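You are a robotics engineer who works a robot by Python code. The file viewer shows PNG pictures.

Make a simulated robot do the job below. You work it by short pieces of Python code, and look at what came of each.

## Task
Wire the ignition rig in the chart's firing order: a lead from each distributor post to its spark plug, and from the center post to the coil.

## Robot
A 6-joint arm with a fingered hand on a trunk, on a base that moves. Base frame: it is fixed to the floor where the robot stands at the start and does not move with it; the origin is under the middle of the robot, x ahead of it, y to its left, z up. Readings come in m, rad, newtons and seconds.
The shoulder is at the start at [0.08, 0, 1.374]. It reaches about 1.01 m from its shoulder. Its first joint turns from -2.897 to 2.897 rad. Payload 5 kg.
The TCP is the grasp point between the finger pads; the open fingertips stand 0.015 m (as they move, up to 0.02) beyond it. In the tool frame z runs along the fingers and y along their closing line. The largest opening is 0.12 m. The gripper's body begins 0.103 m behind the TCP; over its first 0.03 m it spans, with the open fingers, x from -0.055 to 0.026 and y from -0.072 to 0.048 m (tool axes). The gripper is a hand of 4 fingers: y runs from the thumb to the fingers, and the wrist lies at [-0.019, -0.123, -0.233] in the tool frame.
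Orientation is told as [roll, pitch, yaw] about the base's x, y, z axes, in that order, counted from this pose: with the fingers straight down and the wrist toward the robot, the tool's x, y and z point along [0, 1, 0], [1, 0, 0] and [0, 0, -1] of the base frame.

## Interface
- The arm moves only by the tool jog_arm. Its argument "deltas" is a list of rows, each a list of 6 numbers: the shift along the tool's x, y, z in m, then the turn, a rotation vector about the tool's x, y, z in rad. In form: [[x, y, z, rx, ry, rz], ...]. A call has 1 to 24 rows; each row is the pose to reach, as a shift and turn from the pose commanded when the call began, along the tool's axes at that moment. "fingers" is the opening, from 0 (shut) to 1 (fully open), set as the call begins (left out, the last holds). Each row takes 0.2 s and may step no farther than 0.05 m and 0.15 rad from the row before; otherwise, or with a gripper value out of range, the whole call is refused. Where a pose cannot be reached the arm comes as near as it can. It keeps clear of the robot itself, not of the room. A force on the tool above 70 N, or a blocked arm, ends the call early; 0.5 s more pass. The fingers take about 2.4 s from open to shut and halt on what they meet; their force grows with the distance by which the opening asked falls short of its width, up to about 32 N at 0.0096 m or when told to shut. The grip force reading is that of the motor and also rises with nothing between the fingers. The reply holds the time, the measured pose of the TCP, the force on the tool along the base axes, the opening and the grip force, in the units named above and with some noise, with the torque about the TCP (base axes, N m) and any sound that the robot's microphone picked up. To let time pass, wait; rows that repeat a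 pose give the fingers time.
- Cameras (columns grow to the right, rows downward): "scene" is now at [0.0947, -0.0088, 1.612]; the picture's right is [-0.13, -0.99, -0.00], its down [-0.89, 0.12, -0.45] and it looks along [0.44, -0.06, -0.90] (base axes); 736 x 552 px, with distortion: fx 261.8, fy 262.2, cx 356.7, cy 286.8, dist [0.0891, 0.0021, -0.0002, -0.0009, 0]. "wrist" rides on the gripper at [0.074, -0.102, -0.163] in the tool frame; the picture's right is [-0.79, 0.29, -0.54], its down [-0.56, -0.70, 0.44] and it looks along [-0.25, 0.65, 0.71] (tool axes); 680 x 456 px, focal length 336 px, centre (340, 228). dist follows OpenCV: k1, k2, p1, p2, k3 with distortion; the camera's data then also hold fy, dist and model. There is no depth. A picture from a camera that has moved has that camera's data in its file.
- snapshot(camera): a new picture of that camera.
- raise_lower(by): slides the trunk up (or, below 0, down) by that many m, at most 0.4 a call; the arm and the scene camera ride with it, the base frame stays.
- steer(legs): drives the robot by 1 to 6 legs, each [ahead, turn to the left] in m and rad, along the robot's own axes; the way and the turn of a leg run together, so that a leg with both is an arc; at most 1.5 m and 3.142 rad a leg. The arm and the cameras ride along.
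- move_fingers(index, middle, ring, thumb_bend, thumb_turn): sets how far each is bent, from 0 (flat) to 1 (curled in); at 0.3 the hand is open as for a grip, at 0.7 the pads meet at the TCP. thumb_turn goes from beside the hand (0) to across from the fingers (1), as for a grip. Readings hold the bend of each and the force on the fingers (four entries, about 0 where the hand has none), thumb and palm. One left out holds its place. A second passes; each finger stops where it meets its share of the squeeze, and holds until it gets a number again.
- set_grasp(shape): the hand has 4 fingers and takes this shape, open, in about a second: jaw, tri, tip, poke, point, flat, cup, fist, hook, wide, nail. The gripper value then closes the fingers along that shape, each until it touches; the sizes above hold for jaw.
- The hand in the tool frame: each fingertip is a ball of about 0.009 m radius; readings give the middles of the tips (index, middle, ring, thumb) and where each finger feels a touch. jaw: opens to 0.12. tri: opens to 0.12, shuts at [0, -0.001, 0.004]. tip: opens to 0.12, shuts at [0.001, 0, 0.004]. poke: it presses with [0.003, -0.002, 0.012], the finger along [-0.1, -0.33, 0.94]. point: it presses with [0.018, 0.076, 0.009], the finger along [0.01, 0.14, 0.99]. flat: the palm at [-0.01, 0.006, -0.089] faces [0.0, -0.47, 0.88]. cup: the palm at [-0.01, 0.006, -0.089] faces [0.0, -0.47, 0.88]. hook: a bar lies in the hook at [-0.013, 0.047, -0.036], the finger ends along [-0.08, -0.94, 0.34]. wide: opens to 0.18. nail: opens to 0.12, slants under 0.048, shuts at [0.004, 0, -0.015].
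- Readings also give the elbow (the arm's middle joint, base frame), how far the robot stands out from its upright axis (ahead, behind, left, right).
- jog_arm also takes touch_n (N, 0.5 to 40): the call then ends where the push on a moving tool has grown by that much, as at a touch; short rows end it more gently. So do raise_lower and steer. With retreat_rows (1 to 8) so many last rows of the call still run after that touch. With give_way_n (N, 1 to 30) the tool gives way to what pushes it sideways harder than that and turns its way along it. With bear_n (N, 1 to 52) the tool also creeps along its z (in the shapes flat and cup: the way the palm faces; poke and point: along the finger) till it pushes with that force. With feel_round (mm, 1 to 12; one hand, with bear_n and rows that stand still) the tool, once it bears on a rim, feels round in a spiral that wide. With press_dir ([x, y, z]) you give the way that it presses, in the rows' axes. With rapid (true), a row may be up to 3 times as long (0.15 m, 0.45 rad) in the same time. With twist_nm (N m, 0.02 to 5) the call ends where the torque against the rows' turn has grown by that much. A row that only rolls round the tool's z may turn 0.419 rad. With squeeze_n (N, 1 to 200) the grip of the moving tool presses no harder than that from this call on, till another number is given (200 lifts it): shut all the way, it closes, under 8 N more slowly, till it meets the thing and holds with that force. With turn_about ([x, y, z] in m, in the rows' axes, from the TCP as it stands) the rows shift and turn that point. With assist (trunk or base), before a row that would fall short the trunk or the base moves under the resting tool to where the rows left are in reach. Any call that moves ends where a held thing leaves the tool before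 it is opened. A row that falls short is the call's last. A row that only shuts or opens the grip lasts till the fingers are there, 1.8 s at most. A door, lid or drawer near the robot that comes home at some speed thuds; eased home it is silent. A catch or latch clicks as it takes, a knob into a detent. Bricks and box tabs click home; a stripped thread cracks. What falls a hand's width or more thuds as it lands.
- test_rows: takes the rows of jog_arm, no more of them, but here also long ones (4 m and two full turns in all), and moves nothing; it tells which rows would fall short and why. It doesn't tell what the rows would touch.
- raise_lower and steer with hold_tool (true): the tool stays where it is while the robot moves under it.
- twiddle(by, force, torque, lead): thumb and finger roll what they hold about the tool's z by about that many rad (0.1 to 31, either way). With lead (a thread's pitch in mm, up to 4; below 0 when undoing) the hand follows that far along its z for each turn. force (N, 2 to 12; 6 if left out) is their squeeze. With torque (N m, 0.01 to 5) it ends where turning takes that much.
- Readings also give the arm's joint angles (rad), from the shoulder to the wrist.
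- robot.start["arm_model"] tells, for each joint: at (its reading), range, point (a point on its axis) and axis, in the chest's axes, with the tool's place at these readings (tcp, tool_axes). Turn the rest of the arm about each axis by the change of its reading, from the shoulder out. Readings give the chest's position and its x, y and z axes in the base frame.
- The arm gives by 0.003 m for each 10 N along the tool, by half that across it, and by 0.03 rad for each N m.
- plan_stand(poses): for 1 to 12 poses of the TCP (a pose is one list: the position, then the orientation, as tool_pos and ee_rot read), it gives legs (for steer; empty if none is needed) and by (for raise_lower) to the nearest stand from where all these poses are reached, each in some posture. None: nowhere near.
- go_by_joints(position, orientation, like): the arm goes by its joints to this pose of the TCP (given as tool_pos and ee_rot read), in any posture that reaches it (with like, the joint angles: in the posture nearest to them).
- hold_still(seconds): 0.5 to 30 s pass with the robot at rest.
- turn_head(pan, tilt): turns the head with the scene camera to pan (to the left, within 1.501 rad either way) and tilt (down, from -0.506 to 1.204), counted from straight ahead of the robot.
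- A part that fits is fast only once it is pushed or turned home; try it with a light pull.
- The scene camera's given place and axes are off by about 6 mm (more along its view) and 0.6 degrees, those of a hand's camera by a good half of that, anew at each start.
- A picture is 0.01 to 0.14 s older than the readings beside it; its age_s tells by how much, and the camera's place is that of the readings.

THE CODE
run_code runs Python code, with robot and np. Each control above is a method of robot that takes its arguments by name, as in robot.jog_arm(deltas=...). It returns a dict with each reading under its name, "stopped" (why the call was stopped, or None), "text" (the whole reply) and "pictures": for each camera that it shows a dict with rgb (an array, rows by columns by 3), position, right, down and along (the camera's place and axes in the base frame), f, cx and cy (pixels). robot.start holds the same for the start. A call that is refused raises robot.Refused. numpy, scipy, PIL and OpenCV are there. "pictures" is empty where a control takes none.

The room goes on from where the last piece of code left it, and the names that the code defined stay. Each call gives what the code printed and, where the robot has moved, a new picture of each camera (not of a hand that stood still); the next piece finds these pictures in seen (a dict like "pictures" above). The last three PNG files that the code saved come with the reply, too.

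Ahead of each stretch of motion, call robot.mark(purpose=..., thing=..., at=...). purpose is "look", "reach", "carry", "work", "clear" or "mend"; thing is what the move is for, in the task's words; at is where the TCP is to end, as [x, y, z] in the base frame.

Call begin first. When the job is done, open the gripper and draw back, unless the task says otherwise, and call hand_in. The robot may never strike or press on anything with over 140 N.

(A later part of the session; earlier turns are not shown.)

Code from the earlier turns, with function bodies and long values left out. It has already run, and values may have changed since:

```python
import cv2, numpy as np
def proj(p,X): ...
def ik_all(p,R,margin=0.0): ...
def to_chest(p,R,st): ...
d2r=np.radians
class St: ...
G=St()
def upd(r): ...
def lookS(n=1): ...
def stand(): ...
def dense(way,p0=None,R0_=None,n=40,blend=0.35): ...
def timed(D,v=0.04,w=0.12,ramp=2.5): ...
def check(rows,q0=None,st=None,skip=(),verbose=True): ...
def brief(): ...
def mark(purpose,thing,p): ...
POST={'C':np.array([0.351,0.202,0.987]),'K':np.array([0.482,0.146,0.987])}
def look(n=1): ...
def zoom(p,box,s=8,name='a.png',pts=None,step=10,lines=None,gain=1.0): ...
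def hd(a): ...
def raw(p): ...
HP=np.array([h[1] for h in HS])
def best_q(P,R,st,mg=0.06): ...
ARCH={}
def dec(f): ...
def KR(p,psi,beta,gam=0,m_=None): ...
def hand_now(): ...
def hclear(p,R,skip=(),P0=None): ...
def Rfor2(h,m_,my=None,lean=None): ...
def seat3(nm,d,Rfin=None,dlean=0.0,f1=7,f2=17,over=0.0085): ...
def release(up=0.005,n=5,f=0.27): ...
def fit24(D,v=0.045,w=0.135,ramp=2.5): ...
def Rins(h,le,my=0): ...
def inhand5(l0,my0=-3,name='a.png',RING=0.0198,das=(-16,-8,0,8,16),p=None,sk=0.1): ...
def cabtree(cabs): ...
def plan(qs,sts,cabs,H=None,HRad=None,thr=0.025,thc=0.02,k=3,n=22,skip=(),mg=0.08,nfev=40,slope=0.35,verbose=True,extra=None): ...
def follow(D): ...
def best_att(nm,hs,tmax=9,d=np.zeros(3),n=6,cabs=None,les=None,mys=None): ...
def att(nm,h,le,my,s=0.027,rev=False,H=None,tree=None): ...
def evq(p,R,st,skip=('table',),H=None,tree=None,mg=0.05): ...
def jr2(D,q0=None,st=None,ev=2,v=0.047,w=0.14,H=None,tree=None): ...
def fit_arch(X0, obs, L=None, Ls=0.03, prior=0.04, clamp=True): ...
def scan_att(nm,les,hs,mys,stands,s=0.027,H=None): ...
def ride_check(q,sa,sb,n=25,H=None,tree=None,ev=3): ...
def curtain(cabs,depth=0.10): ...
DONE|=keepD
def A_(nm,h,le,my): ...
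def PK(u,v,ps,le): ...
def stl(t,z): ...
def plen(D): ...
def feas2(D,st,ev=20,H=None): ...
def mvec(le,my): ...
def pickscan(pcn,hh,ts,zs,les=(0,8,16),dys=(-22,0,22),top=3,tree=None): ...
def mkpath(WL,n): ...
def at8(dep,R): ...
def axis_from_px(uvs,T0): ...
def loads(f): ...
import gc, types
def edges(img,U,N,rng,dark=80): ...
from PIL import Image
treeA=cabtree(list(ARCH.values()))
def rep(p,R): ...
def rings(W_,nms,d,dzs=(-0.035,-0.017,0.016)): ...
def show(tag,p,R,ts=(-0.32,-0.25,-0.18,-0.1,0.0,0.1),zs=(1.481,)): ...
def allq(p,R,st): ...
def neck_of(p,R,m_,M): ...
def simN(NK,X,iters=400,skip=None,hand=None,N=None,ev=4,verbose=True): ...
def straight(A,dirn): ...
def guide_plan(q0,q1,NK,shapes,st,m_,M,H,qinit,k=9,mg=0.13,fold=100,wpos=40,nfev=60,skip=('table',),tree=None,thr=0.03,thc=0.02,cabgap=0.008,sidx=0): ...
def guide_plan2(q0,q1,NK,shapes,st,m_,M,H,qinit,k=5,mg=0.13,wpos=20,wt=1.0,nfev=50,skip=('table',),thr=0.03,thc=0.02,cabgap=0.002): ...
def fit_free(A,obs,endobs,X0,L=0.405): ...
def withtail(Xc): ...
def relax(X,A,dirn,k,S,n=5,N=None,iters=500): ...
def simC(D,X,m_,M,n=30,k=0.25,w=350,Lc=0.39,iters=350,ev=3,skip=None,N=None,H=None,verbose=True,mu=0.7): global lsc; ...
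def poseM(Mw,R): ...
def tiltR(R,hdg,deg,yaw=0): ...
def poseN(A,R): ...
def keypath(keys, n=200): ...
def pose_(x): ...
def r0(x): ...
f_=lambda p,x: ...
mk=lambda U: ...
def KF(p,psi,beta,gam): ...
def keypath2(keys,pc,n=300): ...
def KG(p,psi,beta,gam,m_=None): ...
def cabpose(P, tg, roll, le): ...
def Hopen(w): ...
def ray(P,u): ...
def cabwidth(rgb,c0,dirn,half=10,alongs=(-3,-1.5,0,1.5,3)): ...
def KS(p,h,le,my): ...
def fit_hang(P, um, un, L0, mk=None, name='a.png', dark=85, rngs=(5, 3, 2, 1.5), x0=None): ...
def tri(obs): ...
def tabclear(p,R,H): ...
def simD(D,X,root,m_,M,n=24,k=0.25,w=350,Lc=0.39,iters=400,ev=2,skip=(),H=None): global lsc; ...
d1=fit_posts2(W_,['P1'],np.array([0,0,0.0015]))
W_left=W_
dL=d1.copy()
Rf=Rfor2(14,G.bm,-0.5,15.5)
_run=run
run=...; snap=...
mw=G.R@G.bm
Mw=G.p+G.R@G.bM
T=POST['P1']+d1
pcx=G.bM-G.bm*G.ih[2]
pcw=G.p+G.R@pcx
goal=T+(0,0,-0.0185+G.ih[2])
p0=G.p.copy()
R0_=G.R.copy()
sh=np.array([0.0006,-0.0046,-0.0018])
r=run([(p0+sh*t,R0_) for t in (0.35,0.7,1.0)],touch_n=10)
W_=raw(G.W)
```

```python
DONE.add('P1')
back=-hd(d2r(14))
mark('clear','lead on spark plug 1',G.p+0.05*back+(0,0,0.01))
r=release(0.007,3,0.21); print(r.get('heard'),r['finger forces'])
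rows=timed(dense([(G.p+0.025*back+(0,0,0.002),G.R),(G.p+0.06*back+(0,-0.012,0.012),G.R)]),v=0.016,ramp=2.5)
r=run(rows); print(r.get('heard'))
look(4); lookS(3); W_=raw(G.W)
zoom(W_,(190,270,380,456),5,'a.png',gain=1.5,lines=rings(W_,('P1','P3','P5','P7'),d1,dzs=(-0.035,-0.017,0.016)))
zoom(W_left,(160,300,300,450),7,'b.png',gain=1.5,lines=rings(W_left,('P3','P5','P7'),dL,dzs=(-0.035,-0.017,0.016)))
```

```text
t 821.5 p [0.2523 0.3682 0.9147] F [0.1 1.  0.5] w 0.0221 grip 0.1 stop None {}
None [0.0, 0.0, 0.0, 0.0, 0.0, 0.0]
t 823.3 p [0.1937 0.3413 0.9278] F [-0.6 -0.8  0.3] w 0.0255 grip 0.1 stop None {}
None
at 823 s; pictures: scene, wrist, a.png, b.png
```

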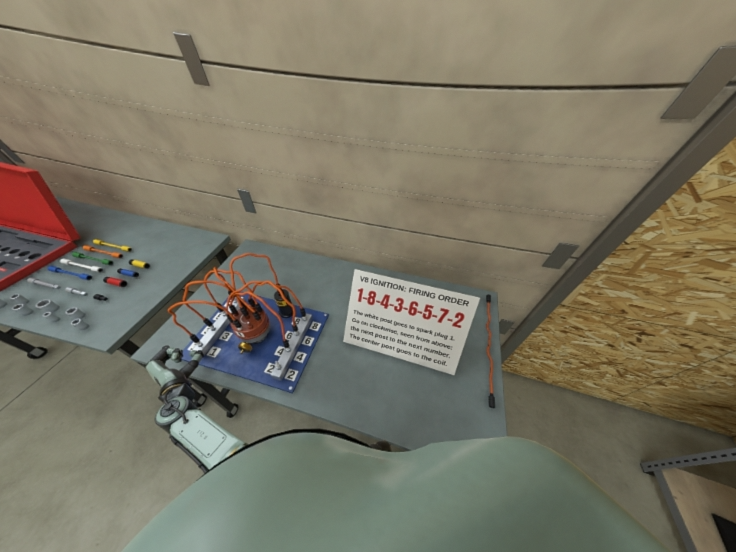

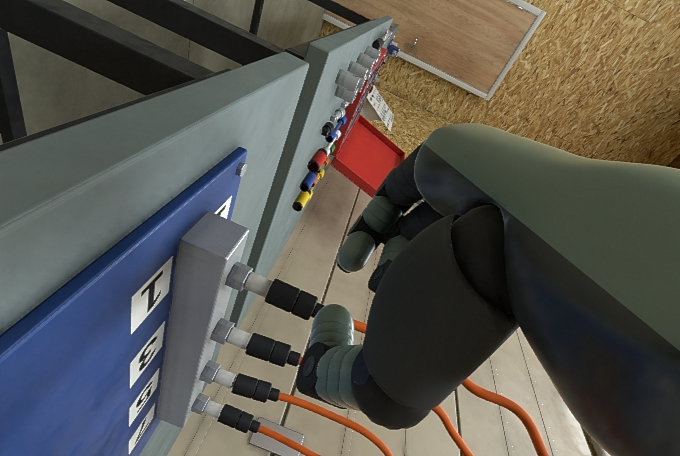

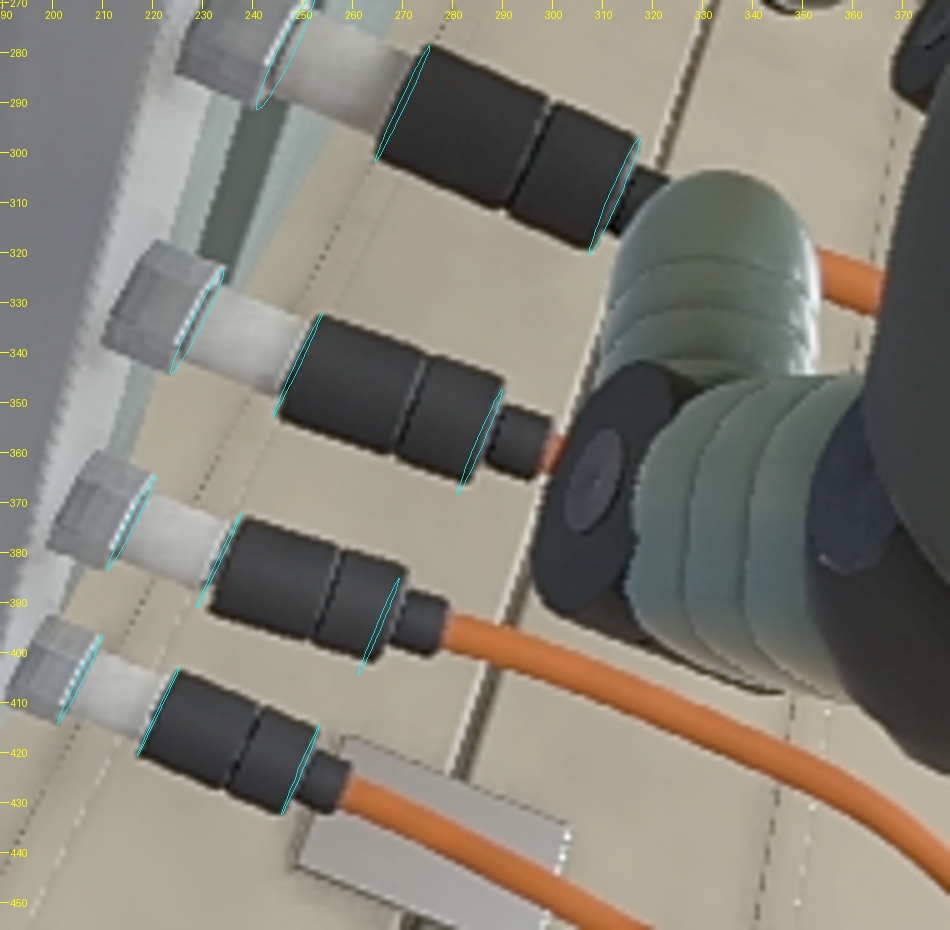

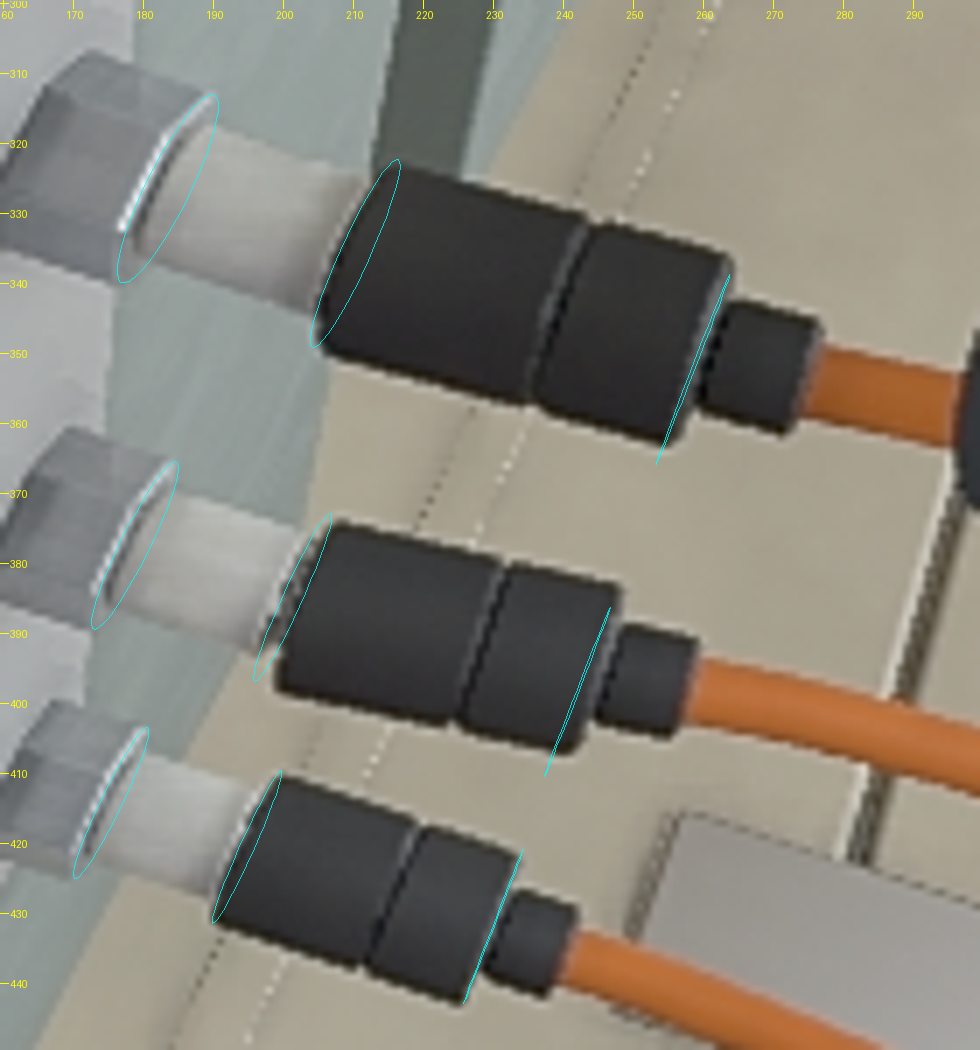

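```python
seen_=set(); outl=[]
for o in gc.get_objects():
    try:
        if isinstance(o,dict) and 'heard' in o and 't' in o and id(o) not in seen_:
            seen_.add(id(o)); outl.append((o['t'],o['heard']))
    except Exception: pass
print(sorted(outl,key=lambda x:x[0]))
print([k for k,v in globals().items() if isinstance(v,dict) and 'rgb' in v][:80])
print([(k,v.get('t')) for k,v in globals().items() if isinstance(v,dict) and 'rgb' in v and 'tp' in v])
```

```text
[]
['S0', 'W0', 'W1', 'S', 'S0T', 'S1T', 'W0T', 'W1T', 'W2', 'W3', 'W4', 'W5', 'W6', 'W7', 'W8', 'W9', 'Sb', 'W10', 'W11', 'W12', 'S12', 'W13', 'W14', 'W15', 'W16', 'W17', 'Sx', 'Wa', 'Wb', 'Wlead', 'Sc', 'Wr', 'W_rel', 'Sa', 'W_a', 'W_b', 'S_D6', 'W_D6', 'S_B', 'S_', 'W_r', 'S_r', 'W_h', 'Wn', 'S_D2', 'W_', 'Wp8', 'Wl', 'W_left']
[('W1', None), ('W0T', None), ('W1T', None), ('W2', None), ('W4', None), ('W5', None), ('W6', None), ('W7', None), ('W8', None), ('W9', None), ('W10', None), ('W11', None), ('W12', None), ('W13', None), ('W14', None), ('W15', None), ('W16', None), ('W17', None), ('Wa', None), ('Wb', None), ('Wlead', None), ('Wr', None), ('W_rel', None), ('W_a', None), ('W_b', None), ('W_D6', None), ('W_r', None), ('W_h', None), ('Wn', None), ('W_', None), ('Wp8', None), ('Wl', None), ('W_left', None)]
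at 823 s; pictures: none, as the robot has not moved
```

```python
from PIL import ImageDraw
tiles=[]
for k in ['W10','W11','W12','W13','W14','W15','W16','W17','Wb','Wlead','Wr','W_rel','W_a','W_b','W_D6','W_r','W_h','Wn','Wp8']:
    P=globals()[k]
    try: P=raw(P)
    except Exception as e: pass
    for nm in ('P5','P6'):
        T=POST[nm]; z=(T-P['position'])@P['along']
        if z<0.05 or z>0.45: continue
        u=proj(P,T[None])[0]
        if not(20<u[0]<660 and 20<u[1]<436): continue
        hw=0.045*336/z
        im=Image.fromarray(np.clip(P['rgb']*1.4,0,255).astype('u1')).crop((int(u[0]-hw),int(u[1]-hw),int(u[0]+hw),int(u[1]+hw))).resize((240,240),Image.LANCZOS)
        ImageDraw.Draw(im).text((3,3),'%s %s'%(k,nm),fill=(255,255,0)); tiles.append(im)
print(len(tiles))
nc=6; sheet=Image.new('RGB',(240*nc,240*((len(tiles)+nc-1)//nc)))
for i,t_ in enumerate(tiles): sheet.paste(t_,(240*(i%nc),240*(i//nc)))
sheet.save('a.png')
```

```text
12
at 823 s; pictures: a.png
```

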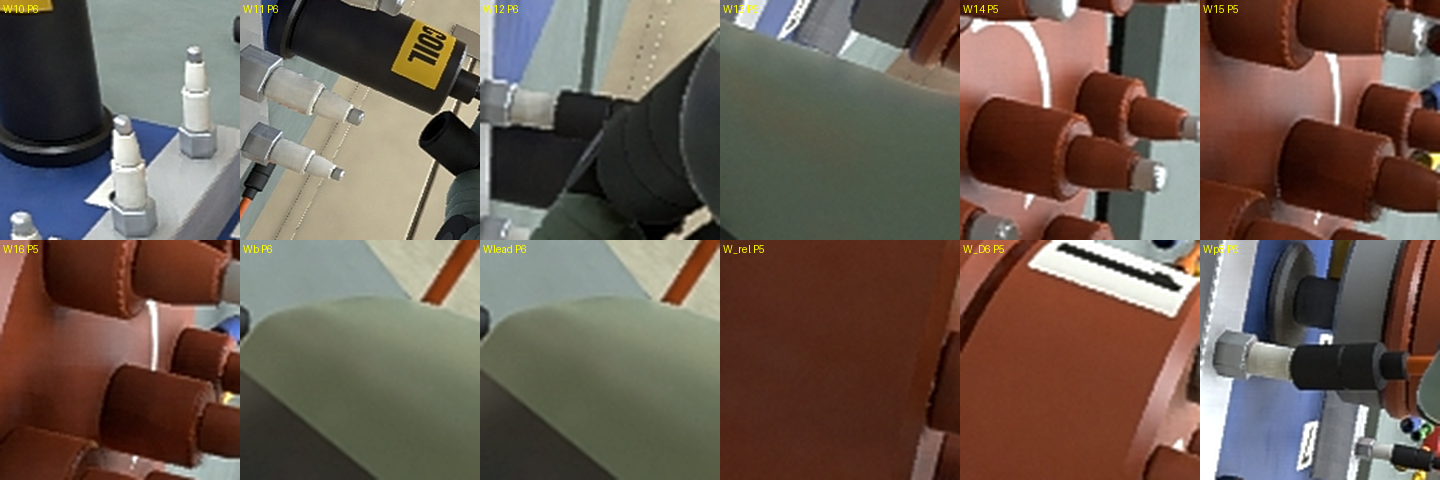

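```python
S_=G.S
offS=proj(S_,np.array([POST['P2']]))[0]-np.array([276.3,362.0]); print(offS)
zoom(S_,(150,270,270,370),9,'b.png',gain=1.15,pts=proj(S_,np.array([POST['P1']+(0,0,0.026),POST['D0']+(0,0,0.026),POST['D7']]))-offS)
def qs_(p,R,st):
    return [q for q in ik_all(*to_chest(p,R,st),margin=-0.4) if abs(q[0])<2.2 and q[2]>0.3 and q[4]<0]
for z in (1.33,1.38,1.43):
    for t in (-0.32,-0.25):
        st=stl(t,z); s='z %.2f t %.2f pick:'%(z,t)
        for ps,le in ((150,14),(160,10),(165,14)):
            q=best_q(*PK(0.373,-0.659,ps,le),st,0.0); s+=' -' if q is None else ' [q3 %.2f q5 %.2f]'%(q[2],q[4])
        s+=' D7:'
        for le in (0,8,16):
            Q=qs_(*A_('D7',45,le,-4),st); s+=' -' if not Q else ' '+str(Q[0][1:].round(2))
        print(s)
for le in (-5,0,8,16,24):
    for h in (38,45,50):
        print(le,h,[('%d: %.1f %s/%.0f %s'%(my,b[0]*1e3,b[1],cb[0]*1e3,cb[1])) for my in (-8,-2,4) for p,R,b,cb in [att('D7',h,le,my,0.028,False,HP,treeA)]])
```

```text
[-3.7619  3.1624]
z 1.33 t -0.32 pick: [q3 0.67 q5 -1.76] [q3 0.64 q5 -1.79] - D7: [ 0.48  1.26  1.44 -0.72 -2.88] [ 0.5   1.32  1.21 -0.78 -2.57] [ 0.53  1.34  1.03 -0.87 -2.33]
z 1.33 t -0.25 pick: [q3 0.67 q5 -1.82] [q3 0.66 q5 -1.85] - D7: [ 0.3   1.54  1.35 -0.77 -2.74] [ 0.33  1.59  1.14 -0.84 -2.46] [ 0.37  1.62  0.98 -0.95 -2.23]
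z 1.38 t -0.32 pick: - - - D7: [ 0.48  1.11  1.61 -0.72 -3.1 ] [ 0.49  1.18  1.35 -0.74 -2.77] [ 0.52  1.23  1.14 -0.8  -2.49]
z 1.38 t -0.25 pick: - - - D7: [ 0.29  1.41  1.49 -0.75 -2.94] [ 0.31  1.47  1.26 -0.79 -2.63] [ 0.34  1.51  1.07 -0.88 -2.38]
z 1.43 t -0.32 pick: - - - D7: [ 0.51  0.91  1.8  -0.74  2.93] [ 0.5   1.01  1.53 -0.72 -3.  ] [ 0.52  1.07  1.28 -0.75 -2.68]
z 1.43 t -0.25 pick: - - - D7: [ 0.3   1.25  1.66 -0.75  3.12] [ 0.3   1.33  1.4  -0.76 -2.84] [ 0.32  1.38  1.18 -0.82 -2.55]
-5 38 ['-8: -1.2 D0/15 thumb', '-2: -1.3 D0/14 thumb', '4: -1.4 D0/13 thumb']
-5 45 ['-8: 0.9 D6/13 thumb', '-2: 1.0 D6/12 thumb', '4: 1.3 D6/11 thumb']
-5 50 ['-8: -1.1 D6/4 flange', '-2: -1.0 D6/7 flange', '4: -0.7 D6/9 thumb']
0 38 ['-8: -1.2 D0/15 thumb', '-2: -1.1 D0/14 thumb', '4: -1.0 D0/13 thumb']
0 45 ['-8: 1.1 D6/13 thumb', '-2: 1.0 D6/12 thumb', '4: 1.1 D6/10 thumb']
0 50 ['-8: -0.9 D6/5 flange', '-2: -1.0 D6/7 flange', '4: -0.9 D6/9 thumb']
8 38 ['-8: -1.3 D0/15 thumb', '-2: -0.9 D0/14 thumb', '4: -0.4 D0/12 thumb']
8 45 ['-8: 1.3 D6/13 thumb', '-2: 1.0 D6/11 thumb', '4: 0.7 D6/10 thumb']
8 50 ['-8: -0.7 D6/4 flange', '-2: -1.0 D6/5 flange', '4: -1.3 D6/7 flange']
16 38 ['-8: -1.6 D0/15 thumb', '-2: -0.9 D0/13 thumb', '4: -0.0 D0/11 thumb']
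16 45 ['-8: 1.5 D6/12 flange', '-2: 0.8 D6/11 thumb', '4: 0.3 D6/9 thumb']
16 50 ['-8: -0.5 D6/1 flange', '-2: -1.2 D6/1 flange', '4: -1.7 D6/3 flange']
24 38 ['-8: -2.0 D0/15 thumb', '-2: -0.9 D0/13 thumb', '4: 0.3 D0/11 thumb']
24 45 ['-8: 1.2 D0/8 flange', '-2: 0.6 D6/8 flange', '4: -0.3 D6/8 thumb']
24 50 ['-8: -0.4 D6/-3 flange', '-2: -1.4 D6/-3 flange', '4: -2.2 D6/-2 flange']
at 823 s; pictures: b.png
```

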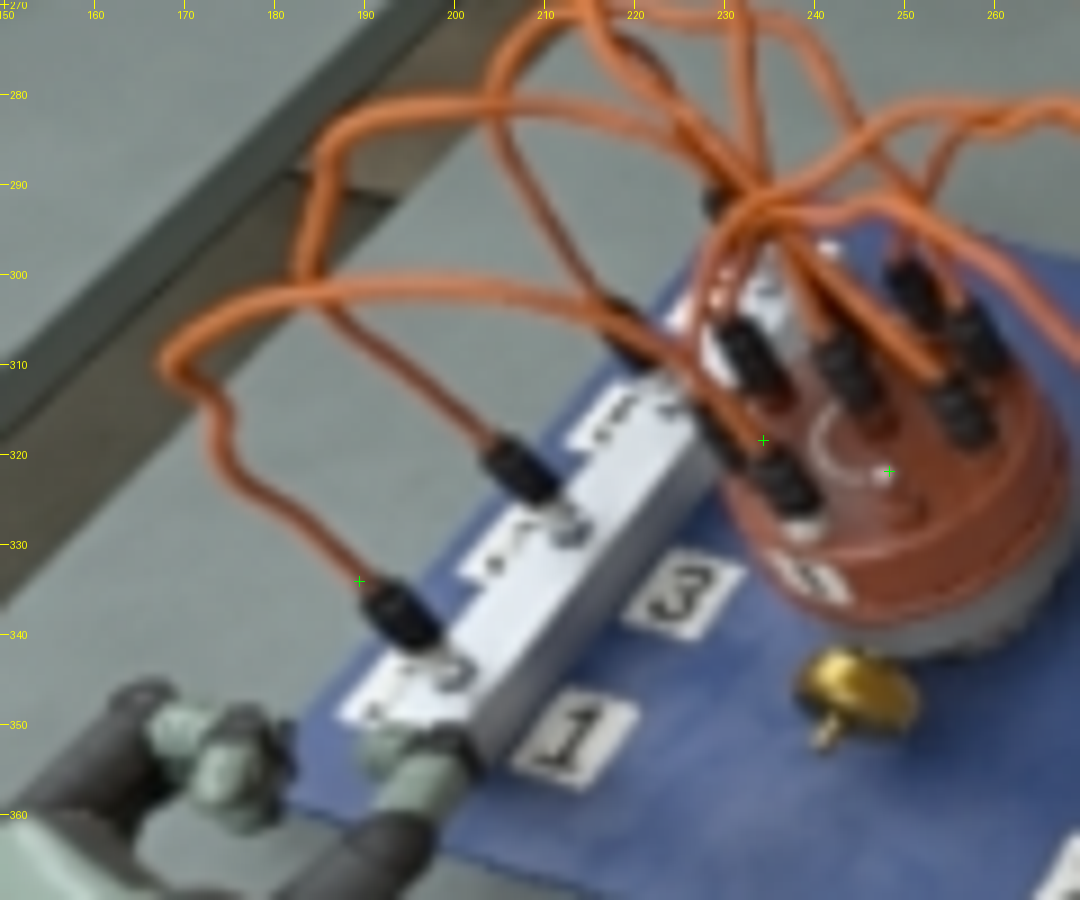

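```python
U1=np.array([(232,316),(226,310.5),(219,306),(210,303.3),(200,301.8),(190,301.7),(180,302.3),(173,304.5),(168.3,309),(171,312.5),(174,317),(175.5,322),(182,326.5),(188,332)])
X0,_=mkpath([POST['D0']+(0,0,0.026),(0.29,0.225,1.08),(0.265,0.29,1.125),(0.24,0.36,1.07),POST['P1']+(0,0,0.026)],25)
X1,l1,c1=fit_arch(X0,[(S_,U1+offS,0.8)],None,0.006,0.02,True); print(X1[::3].round(3),l1,c1)
ARCH['P1D0']=X1; CABS=list(ARCH.values()); treeA=cabtree(CABS); treeC=curtain(CABS)
A9=np.array([0.388,-0.659,0.83]); X9=straight(A9,np.array([1,0,0.0]))
aD7=POST['D7']+(0,0,0.02+0.0435)
WL9=[A9,(0.345,-0.657,0.875),(0.27,-0.65,0.965),(0.20,-0.63,1.07),(0.175,-0.545,1.16),(0.205,-0.37,1.18),(0.245,-0.19,1.155),(0.24,-0.04,1.11),(0.235,0.085,1.068)]
NK9,ln=mkpath(WL9,50); print(ln)
o9=simN(NK9,X9,skip='D7',ev=4)
```

```text
[[0.297 0.208 1.011]
 [0.294 0.217 1.059]
 [0.282 0.241 1.098]
 [0.262 0.28  1.118]
 [0.245 0.324 1.111]
 [0.242 0.358 1.077]
 [0.24  0.373 1.031]
 [0.239 0.372 0.983]
 [0.238 0.366 0.934]] 0.38897232057259273 11.4881946490933
1.0870990448721929
[ 0.388 -0.659  0.83 ] tail [ 0.793 -0.659  0.827] hd -0 sl -4 exit 0/-5 wall 0.05 loops 0.710
[ 0.327 -0.656  0.895] tail [ 0.722 -0.659  0.827] hd -0 sl -4 exit -0/-24 chart 0.112 loops 0.696
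[ 0.271 -0.65   0.963] tail [ 0.643 -0.657  0.828] hd -1 sl -0 exit -1/-38 chart 0.108 loops 0.687
[ 0.219 -0.642  1.036] tail [ 0.556 -0.654  0.832] hd -2 sl 6 exit -2/-49 chart 0.104 loops 0.680
[ 0.185 -0.606  1.109] tail [ 0.476 -0.643  0.842] hd -8 sl 19 exit -7/-58 chart 0.092 loops 0.650
[ 0.175 -0.536  1.164] tail [ 0.409 -0.618  0.851] hd -20 sl 32 exit -18/-65 chart 0.074 loops 0.595
[ 0.186 -0.451  1.183] tail [ 0.372 -0.585  0.854] hd -36 sl 37 exit -35/-67 chart 0.06 loops 0.520
[ 0.207 -0.361  1.179] tail [ 0.35  -0.546  0.854] hd -53 sl 37 exit -52/-66 chart 0.053 loops 0.433
[ 0.231 -0.275  1.17 ] tail [ 0.332 -0.495  0.852] hd -66 sl 34 exit -65/-65 chart 0.069 loops 0.346
[ 0.245 -0.19   1.155] tail [ 0.318 -0.436  0.85 ] hd -74 sl 30 exit -73/-63 chart 0.087 loops 0.260
[ 0.245 -0.105  1.131] tail [ 0.306 -0.375  0.846] hd -77 sl 24 exit -77/-60 chart 0.101 loops 0.178
[ 0.239 -0.02   1.103] tail [ 0.295 -0.313  0.842] hd -79 sl 18 exit -79/-57 chart 0.113 loops 0.106
[0.236 0.064 1.075] tail [ 0.285 -0.248  0.838] hd -81 sl 13 exit -81/-54 P4 0.088 loops 0.068
[0.235 0.085 1.068] tail [ 0.283 -0.232  0.837] hd -81 sl 12 exit -81/-53 P2 0.074 loops 0.064
at 823 s; pictures: none, as the robot has not moved
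```

```python
import time
print(stand(), G.p, DONE)
for f in [upd, look, lookS, brief, stand, stl, mark, run, dense, timed, fit24, follow, check]:
    try:
        print('-----',f.__name__); print(dec(f))
    except Exception as e:
        print('ERR',e)
```

```text
(np.float64(-0.14520493789363895), np.float64(-0.37731140456035045), np.float64(0.9503395403281968), np.float64(1.4818)) [0.1956 0.3412 0.9289] {'D2', 'D4', 'P6', 'P7', 'D5', 'P8', 'D3', 'C', 'P5', 'K', 'D6', 'D0', 'P1', 'P4', 'D1', 'P3'}
----- upd
(r) G.r=r; G.q=np.array(r['joint angles'])[JI]; G.cp=B2T(r['chest position']); G.cR=(RTb.T@np.array(r['chest axes']).T); G.p=B2T(r['tool_pos']); G.R=(RTb.T@rpy2R(r['ee_rot'])); G.F=B2T(r['wrist_force']); G.tips=np.array(r['fingertips']); if TRUE r.get('pictures') goto 558; r.get('pictures'); L558:; pics=map(); L592:; k=next(pics.items())#0; v=#1; P=toT(v); P['tips']=G.tips; P['t']=r['t']; if FALSE (k=='wrist') goto 1012; G.W=P; if NONE CAM_R goto 876; G.R=(Rc(P)@CAM_R.T); G.p=(P['position']-(G.R@CAM_P)); L876:; P['tp']=G.p.copy(); P['tR']=G.R.copy(); goto 592; L1012:; G.S=P; goto 592; L1038:; return r
----- look
(n) ims=[]; L28:; i=next(range(n)); setW(robot.snapshot(camera='wrist')['pictures']['wrist']); ims.append(G.W['rgb'].astype(float)); goto 28; L212:; G.W['rgb']=np.mean(ims,0).round().astype('u1'); return G.W
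----- lookS
(n) ims=[]; L28:; i=next(range(n)); r=robot.snapshot(camera='scene'); P=toT(r['pictures']['scene']); ims.append(P['rgb'].astype(float)); goto 28; L186:; P['rgb']=np.mean(ims,0).round().astype('u1'); G.S=P; return P
----- brief
() r=G.r; L192:; k=next(r); if TRUE ('sound' in k) goto 238; if TRUE ('heard' in k) goto 238; if TRUE ('touch' in k) goto 238; goto 192; L238:; MAP_ADD; goto 192; L252:; k=it; 't'(r['t']); return None; k=None
----- stand
() return [G.cp[0],G.cp[1],np.arctan2(G.cR[(1, 0)],G.cR[(0, 0)]),G.cp[2]]
----- stl
(t,z) return [(LS[0]+((t-0.08)*np.cos(LH))),(LS[1]+((t-0.08)*np.sin(LH))),LH,z]
----- mark
(purpose,thing,p) L66:; x=next(T2B(p)); yield round(float(x),3); goto 66; L118:; robot.mark(purpose=purpose,thing=thing,at=[]); return None; x=?
----- run
(rows) n=int(np.ceil((len(rows)/24))); m=int(np.ceil((len(rows)/n))); L214:; i=next(range(0,len(rows),m)); r=upd(robot.jog_arm(*(),**map('deltas',rel(rows[i:(i+m)],G.p,G.R))+*kw)); if TRUE r['stopped'] goto 396; goto 214; L396:; goto 404; L400:; L404:; brief(); return r
----- dense
(way,p0,R0_,n,blend) if NOT_NONE p0 goto 40; goto 90; L40:; L90:; L106:; w=next(way); yield np.array(w[0],float); goto 106; L174:; ps=([np.array(p0,float)]+[]); if NOT_NONE R0_ goto 224; goto 226; L224:; L226:; Rs=[R0_]; L234:; w=next(way); if NOT_NONE w[1] goto 282; goto 290; L282:; L290:; None(Rs[-1]); goto 234; L304:; lerp=fn{(A,B,t) return [((A[0]*(1-t))+(B[0]*t)),(A[1]@rv((logR((A[1].T@B[1]))*t)))]}; K=list(zip(ps,Rs)); out=[]; cur=K[0]; L408:; i=next(range(1,len(K))); if TRUE (i==(len(K)-1)) goto 464; if FALSE (blend==0) goto 580; L464:; L522:; t=next(np.linspace(0,1,n)); yield lerp(cur,K[i],t); goto 522; L554:; out=(out+=[]); cur=K[i]; goto 408; L580:; l0=(np.linalg.norm((K[i][0]-K[(i-1)][0]))+1e-06); l1=(np.linalg.norm((K[(i+1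)][0]-K[i][0]))+1e-06); b=(blend*min(l0,l1)); A=lerp(K[(i-1)],K[i],(1-(b/l0))); B=lerp(K[i],K[(i+1)],(b/l1)); L950:; t=next(np.linspace(0,1,n)); yield lerp(cur,A,t); goto 950; L978:; out=(out+=[]); L1056:; t=next(np.linspace(0,1,(n//2))); yield lerp(lerp(A,K[i],t),lerp(K[i],B,t),t); goto 1056; L1124:; out=(out+=[]); cur=B; goto 408; L1148:; return out; w=G.p
----- timed
(D,v,w,ramp) L54:; a=next(zip(D[:-1],D[1:]))#0; b=#1; yield max((np.linalg.norm((b[0]-a[0]))/v),(np.linalg.norm(logR((a[1].T@b[1])))/w)); goto 54; L294:; ds=([0]+[]); s=np.cumsum(ds); L=s[-1]; rp=min(ramp,max(np.sqrt((L*ramp)),1e-06)); N=max(1,int(np.ceil((L+rp)))); tt=np.linspace(0,N,400); vel=np.minimum(1,((np.minimum(tt,(N-tt))/min(rp,(N/2)))+1e-06)); c=np.cumsum(vel); c=(((c-c[0])/(c[-1]-c[0]))*L); out=[]; L820:; k=next(range(1,(N+1))); x=np.interp(k,tt,c); i=min(max(np.searchsorted(s,x),1),(len(s)-1)); if FALSE (s[i]==s[(i-1)]) goto 1012; goto 1082; L1012:; L1082:; t=min(1,((x-s[(i-1)])/(s[i]-s[(i-1)]))); b=D[i]; a=D[(i-1)]; out.append([((a[0]*(1-t))+(b[0]*t)),(a[1]@rv((logR((a[1].T@b[1]))*t)))]); goto 820; L1278:; out[-1]=D[-1]; return out; b=?; a=?
----- fit24
(D,v,w,ramp) L48:; k=next(np.linspace(1,1.1,6)); L64:; rp=next([ramp,2.0,1.6]); rows=timed(D,v=min(0.0495,(v*k)),w=min(0.149,(w*k)),ramp=rp); if TRUE (len(rows)<=24) goto 176; goto 64; L176:; return rows; L188:; goto 48; L196:; return rows
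----- follow
(D) dp=(G.p-D[0][0]); dR=logR((G.R@D[0][1].T)); n=len(D); L198:; i=next(enumerate(D))#0; p=#1#0; R=#1; yield [(p+(dp*max(0,(1-((3*i)/n))))),(rv((dR*max(0,(1-((3*i)/n)))))@R)]; goto 198; L342:; return []; R=?; p=?; i=?
----- check
(rows,q0,st,skip,verbose) if NOT_NONE q0 goto 40; goto 42; L40:; L42:; q=q0; worst=(9,); mj=9; step=0; qs=[]; L82:; i=next(enumerate(rows))#0; p=#1#0; R=#1; qn=ikn(p,R,q,st); if NOT_NONE qn goto 200; if FALSE verbose goto 196; print('row',i,'of',len(rows),'unreachable',p,'last q',q); L196:; return None; L200:; step=max(step,np.abs((qn-q)).max()); q=qn; qs.append(q); if FALSE (i>1) goto 476; goto 478; L476:; L478:; mj=mj; c=clear(q,st,skip); if TRUE (c[0]<worst[0]) goto 532; goto 82; L532:; worst=(c+[i]); goto 82; L546:; min(mj,(q-QR[[:,0]]).min(),(QR[[:,1]]-q).min()); if FALSE verbose goto 660; print('rows',len(rows),'clear',worst,('joint margin %.2f'%mj),('max step %.2f'%step),'end q',q.round(2)); L660:; return dict(q=q,clear=worst,mj=mj,step=step,qs=qs)
at 823 s; pictures: none, as the robot has not moved
```

```python
for f in [hclear, hand_now, Hopen, evq, best_q, qs_, PK, KR, A_, att, scan_att, pickscan, Rins, Rfor2, mvec, jr2, feas2, plan, plen, ride_check, best_att]:
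    try:
        print('-----',f.__name__); print(dec(f))
    except Exception as e:
        print('ERR',e)
S=lookS(3)
from PIL import Image
Image.fromarray(S['rgb']).resize((1472,1104),Image.LANCZOS).save('s.png')
```

```text
42:; _=best#0; my=#1; b=#2; cb=#3; p=#4; R=#5; o=[]; L268:; st=next(stands); x=mg_(p,R,st); if FALSE (x>=0) goto 368; goto 370; L368:; L370:; None(('%2d'%min(99,(100*x)))); goto 268; L384:; print(le,h,my,('rigid %.1f %s %s'%[(b[0]*1000.0),b[1],b[2]]),('cab %.1f %s'%[(cb[0]*1000.0),cb[1]]),' '.join(o)); goto 18; L516:; goto 6; L526:; return None
----- pickscan
(pcn,hh,ts,zs,les,dys,top,tree) res=[]; L10:; le=next(les); L22:; dy=next(dys); p=PK(pcn[0],pcn[1],(hh+dy),le)#0; R=#1; L82:; t=next(ts); L94:; z=next(zs); st=stl(t,z); q=best_q(p,R,st,0.03); if NOT_NONE q goto 160; goto 94; L160:; if NOT_NONE best_q((p+(0, 0, 0.02)),R,st,0.0) goto 202; goto 94; L202:; if TRUE tree goto 290; L290:; clearV(q[None],np.array([st]),treeC,HP,HR,('table',))#0; _=#1; dr=#2; dc=#3; mj=min(np.minimum((q-QR[[:,0]]),(QR[[:,1]]-q)).min(),(q[2]-0.35)); sc=((min((mj/0.15),(dr.min()/0.02),((dc.min()+0.005)/0.02),1.5)-(0.003*abs(dy)))+(0.01*le)); res.append([sc,le,dy,t,z,mj,dr.min(),NMS[dr.argmin()],dc.min(),NMS[dc.argmin()],str(q.round(2))]); goto 94; L888:; goto 82; L898:; goto 22; L908:; goto 10; L918:; res.sort(key=fn{(x) return -x[0]}); print(np.round(pcn,3),hh,len(res)); L1048:; b=next(res[:top]); print(('   sc %.2f le %d dy %d t %.2f z %.2f mj %.2f r %.3f %s c %.3f %s %s'%b)); goto 1048; L1086:; return res
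----- Rins
(h,le,my) return Rfor2(h,mlean(d2r(le)),my,le)
----- Rfor2
(h,m_,my,lean) if NOT_NONE lean goto 64; goto 84; L64:; L84:; l=d2r(lean); if NOT_NONE my goto 138; goto 158; L138:; L158:; y=d2r(my); return R_for(d2r(h),np.array([(np.cos(l)*np.cos(y)),np.sin(y),(np.sin(l)*np.cos(y))]))
----- mvec
(le,my) return np.array([(np.cos(d2r(le))*np.cos(d2r(my))),np.sin(d2r(my)),(np.sin(d2r(le))*np.cos(d2r(my)))])
----- jr2
(D,q0,st,ev,v,w,H,tree) if TRUE st goto 38; L38:; st=stand(); rows=timed(D,v=v,w=w); cc=check(rows,q0=q0,st=st,skip=('table',)); if FALSE cc goto 750; Q=np.array(cc['qs']); if TRUE tree goto 186; L186:; if NOT_NONE H goto 204; goto 206; L204:; L206:; p=None(Q)#0; R=#1; dr=#2; dc=#3; L334:; i=next((list(range(0,(len(Q)-1),ev))+[(len(Q)-1)])); print(i,(p[i]+(R[i]@PCN)).round(3),Q[i].round(2),('r %.0f %s c %.0f %s'%[(dr[i].min()*1000.0),NMS[dr[i].argmin()],(dc[i].min()*1000.0),NMS[dc[i].argmin()]])); goto 334; L646:; print(('min: rigid %.0f cable %.0f'%[(dr.min()*1000.0),(dc.min()*1000.0)])); L750:; return cc
----- feas2
(D,st,ev,H) L102:; i=next((list(range(0,(len(D)-1),ev))+[(len(D)-1)])); p=D[i]#0; R=#1; L174:; q=next(ik_all(*to_chest(p,R,st),**map('margin',-0.5))); if TRUE (abs(q[0])<2.5) goto 220; goto 174; L220:; if TRUE (q[2]>0.2) goto 242; goto 174; L242:; if TRUE (q[4]<0) goto 264; goto 174; L264:; yield q; goto 174; L272:; Q=[]; if TRUE Q goto 372; print(i,(p+(R@c)).round(3),'-'); goto 102; L372:; q=Q[0]; mm=np.minimum((q-QR[[:,0]]),(QR[[:,1]]-q)); j=mm.argmin(); if NOT_NONE H goto 604; goto 606; L604:; L606:; None(q[None])#0; _=#1; dr=#2; dc=#3; print(i,(p+(R@c)).round(3),q.round(2),('%5.2f q%d'%[mm[j],(j+1)]),('r%.0f %s c%.0f %s'%[(dr.min()*1000.0),NMS[dr.argmin()],(dc.min()*1000.0),NMS[dc.argmin()]])); goto 102; L936:; return None; q=?
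----- plan
(qs,sts,cabs,H,HRad,thr,thc,k,n,skip,mg,nfev,slope,verbose,extra) if NOT_NONE H goto 66; goto 68; L66:; L68:; H=H; if NOT_NONE HRad goto 88; goto 90; L88:; L90:; HRad=HRad; tree=cabtree(cabs); B=bsp((k+2),n); C=[]; L152:; L=next(qs); L=np.array(L); s=np.r_[[0,np.cumsum(np.linalg.norm(np.diff(L,axis=0),axis=1))]]; s=(s/=s[-1]); L452:; j=next(range(6)); yield np.interp(np.linspace(0,1,n),s,L[[:,j]]); goto 452; L564:; Qi=np.array([]).T; c_=np.linalg.lstsq(B[[:,1:-1]],((Qi-np.outer(B[[:,0]],L[0]))-np.outer(B[[:,-1]],L[-1])),rcond=None)[0]; C=(C+=(list(c_)+[L[-1]])); goto 152; L868:; q0=np.array(qs[0][0]); q1=C[-1]; x0=np.array(C[:-1]).ravel(); build=fn{(x,B) Cc=np.r_[[[q0],x.reshape(-1,6),[q1]]]; L134:; i=next(range(len(qs))); yield (B@Cc[(i*(k+1)):(((i*(k+1))+k)+2)]); goto 134; L192:; return []; i=?}; allq=fn{(x) segs=build(x); Q=[]; S=[]; L50:; i=next(enumerate(segs))#0; sg=#1; if FALSE i goto 254; Q.append(np.tile(sg[0],(5, 1))); S.append(np.linspace(sts[(i-1)],sts[i],7)[1:-1]); L254:; Q.append(sg); S.append(np.tile(sts[i],[n,1])); goto 50; L376:; return [segs,np.concatenate(Q),np.concatenate(S)]}; _=allq(x0)#0; Q=#1; S=#2; p=clearV(Q,S,tree,H,HRad,skip)#0; R=#1; dr=#2; dc=#3; r0=[dr[0],dr[-1],dc[0],dc[-1]]#0; r1=#1; c0=#2; c1=#3; pa=p[0]; pb=p[-1]; res=fn{(x,info) segs=allq(x)#0; Q=#1; S=#2; p=clearV(Q,S,tree,H,HRad,skip)#0; R=#1; dr=#2; dc=#3; da=(np.linalg.norm((p-pa),axis=1)[[:,None]]*slope); db=(np.linalg.norm((p-pb),axis=1)[[:,None]]*slope); tr=np.minimum(thr,(np.minimum((r0+da),(r1+db))-0.001)); tc=np.minimum(thc,(np.minimum((c0+da),(c1+db))-0.001)); if FALSE info goto 464; return [segs,Q,S,p,R,dr,dc]; L464:; o=[(np.sqrt(((np.maximum((tr-dr),0)**2).sum(1)+1e-10))*60),(np.sqrt(((np.maximum((tc-dc),0)**2).sum(1)+1e-10))*45)]; lim=np.minimum(mg,np.minimum(np.minimum((q0-QR[[:,0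]]),(QR[[:,1]]-q0)),np.minimum((q1-QR[[:,0]]),(QR[[:,1]]-q1)))); o.append(((np.maximum(((QR[[:,0]]+lim)-Q),0)+np.maximum(((Q-QR[[:,1]])+lim),0)).ravel()*15)); o.append((np.maximum((min(0.4,q0[2],q1[2])-Q[[:,2]]),0)*10)); L1368:; sg=next(segs); pp=fkV(sg)#0; RR=#1; _=#2; w=Rot.from_matrix((RR[1:]@RR[:-1].transpose(0,2,1))).as_rotvec(); v=np.c_[[np.diff(pp,axis=0),(w/3.2),(np.diff(sg,axis=0)*0.08)]]; o.append((v.ravel()*5)); o.append((np.diff(v,axis=0).ravel()*18)); goto 1368; L1832:; if FALSE extra goto 1898; o.append(extra(p,R,Q)); L1898:; return np.concatenate(o)}; s=least_squares(res,x0,max_nfev=nfev,diff_step=None,x_scale=0.2,ftol=0.001); segs=res(s.x,True)#0; Q=#1; S=#2; p=#3; R=#4; dr=#5; dc=#6; nm=(((list(names)+(['boot']*(len(H)-len(names))))+(['fore']*9))+['upper']); if FALSE verbose goto 1840; if FALSE (verbose>1) goto 1512; goto 1514; L1512:; L1514:; L1564:; i=next((None(range)+[(len(Q)-1)])); print(i,p[i].round(3),Q[i].round(2),('rigid %.3f %s cab %.3f %s'%[dr[i].min(),nm[dr[i].argmin()],dc[i].min(),nm[dc[i].argmin()]])); goto 1564; L1836:; L1840:; out=[]; L1928:; sg=next(zip(build(s.x,bsp((k+2),150)),sts))#0; st=#1; pp=fkTV(sg,st)#0; RR=#1; _=#2; out.append([list(zip(pp,RR)),sg]); goto 1928; L2052:; return out; j=HO
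----- plen
(D) return [sum(fn{(.0) L10:; a=next(.0)#0; b=#1; yield np.linalg.norm((b[0]-a[0])); np.linalg.norm((b[0]-a[0])); goto 10; L108:; return None}(zip(D[:-1],D[1:]))),np.degrees(sum(fn{(.0) L10:; a=next(.0)#0; b=#1; yield np.linalg.norm(logR((a[1].T@b[1]))); np.linalg.norm(logR((a[1].T@b[1]))); goto 10; L146:; return None}(zip(D[:-1],D[1:]))))]
----- ride_check
(q,sa,sb,n,H,tree,ev) S=np.linspace(sa,sb,n); Q=np.tile(q,[n,1]); if TRUE tree goto 132; L132:; if NOT_NONE H goto 150; goto 152; L150:; L152:; p=None(Q)#0; R=#1; dr=#2; dc=#3; L244:; i=next((list(range(0,(n-1),ev))+[(n-1)])); print(i,p[i].round(3),('r %.0f %s c %.0f %s'%[(dr[i].min()*1000.0),NMS[dr[i].argmin()],(dc[i].min()*1000.0),NMS[dc[i].argmin()]])); goto 244; L496:; print('min',dr.min().round(3),dc.min().round(3)); return None
----- best_att
(nm,hs,tmax,d,n,cabs,les,mys) l0=np.degrees(G.ih[0]); y0=np.degrees(np.arcsin(G.bm[1])); o=[]; H=hand_now(); if NOT_NONE cabs goto 280; goto 282; L280:; L282:; cabs=cabs; tree=cabtree(cabs); L310:; h=next(hs); if TRUE les goto 392; L392:; L394:; le=next((l0+np.arange(-3,(tmax+0.1),3))); if TRUE mys goto 478; L478:; L480:; my=next((y0+np.arange(-tmax,(tmax+0.1),3))); R=Rfor2(h,G.bm,my,le); t=np.degrees(np.arccos(min(1,-(R@G.bm)[2]))); if FALSE (t>(tmax+0.3)) goto 706; goto 480; L706:; p=seated(nm,R)#0; _=#1; q=best_q((p+d),R,stand(),0.05); if NOT_NONE q goto 796; goto 480; L796:; hc=hclear(p,R,skip=[nm],P0=H)[0]; cb=((tree.query((p+(H@R.T)))[0]-HR)-0.0035).min(); ar=min(arch_clear(q).values()); o.append([(((min(hc[0],0.01)+(0.2*min(cb,0.01)))+(0.1*min(ar,0)))-(0.0002*t)),h,round(le,1),round(my,1),round(t,1),hc,round(cb,3),ar,q.round(2)]); goto 480; L1286:; goto 394; L1296:; goto 310; L1306:; o.sort(key=fn{(z) return -z[0]}); L1352:; z=next(o[:n]); print(*z[1:],**);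 goto 1352; L1384:; return o
at 823 s; pictures: s.png
```

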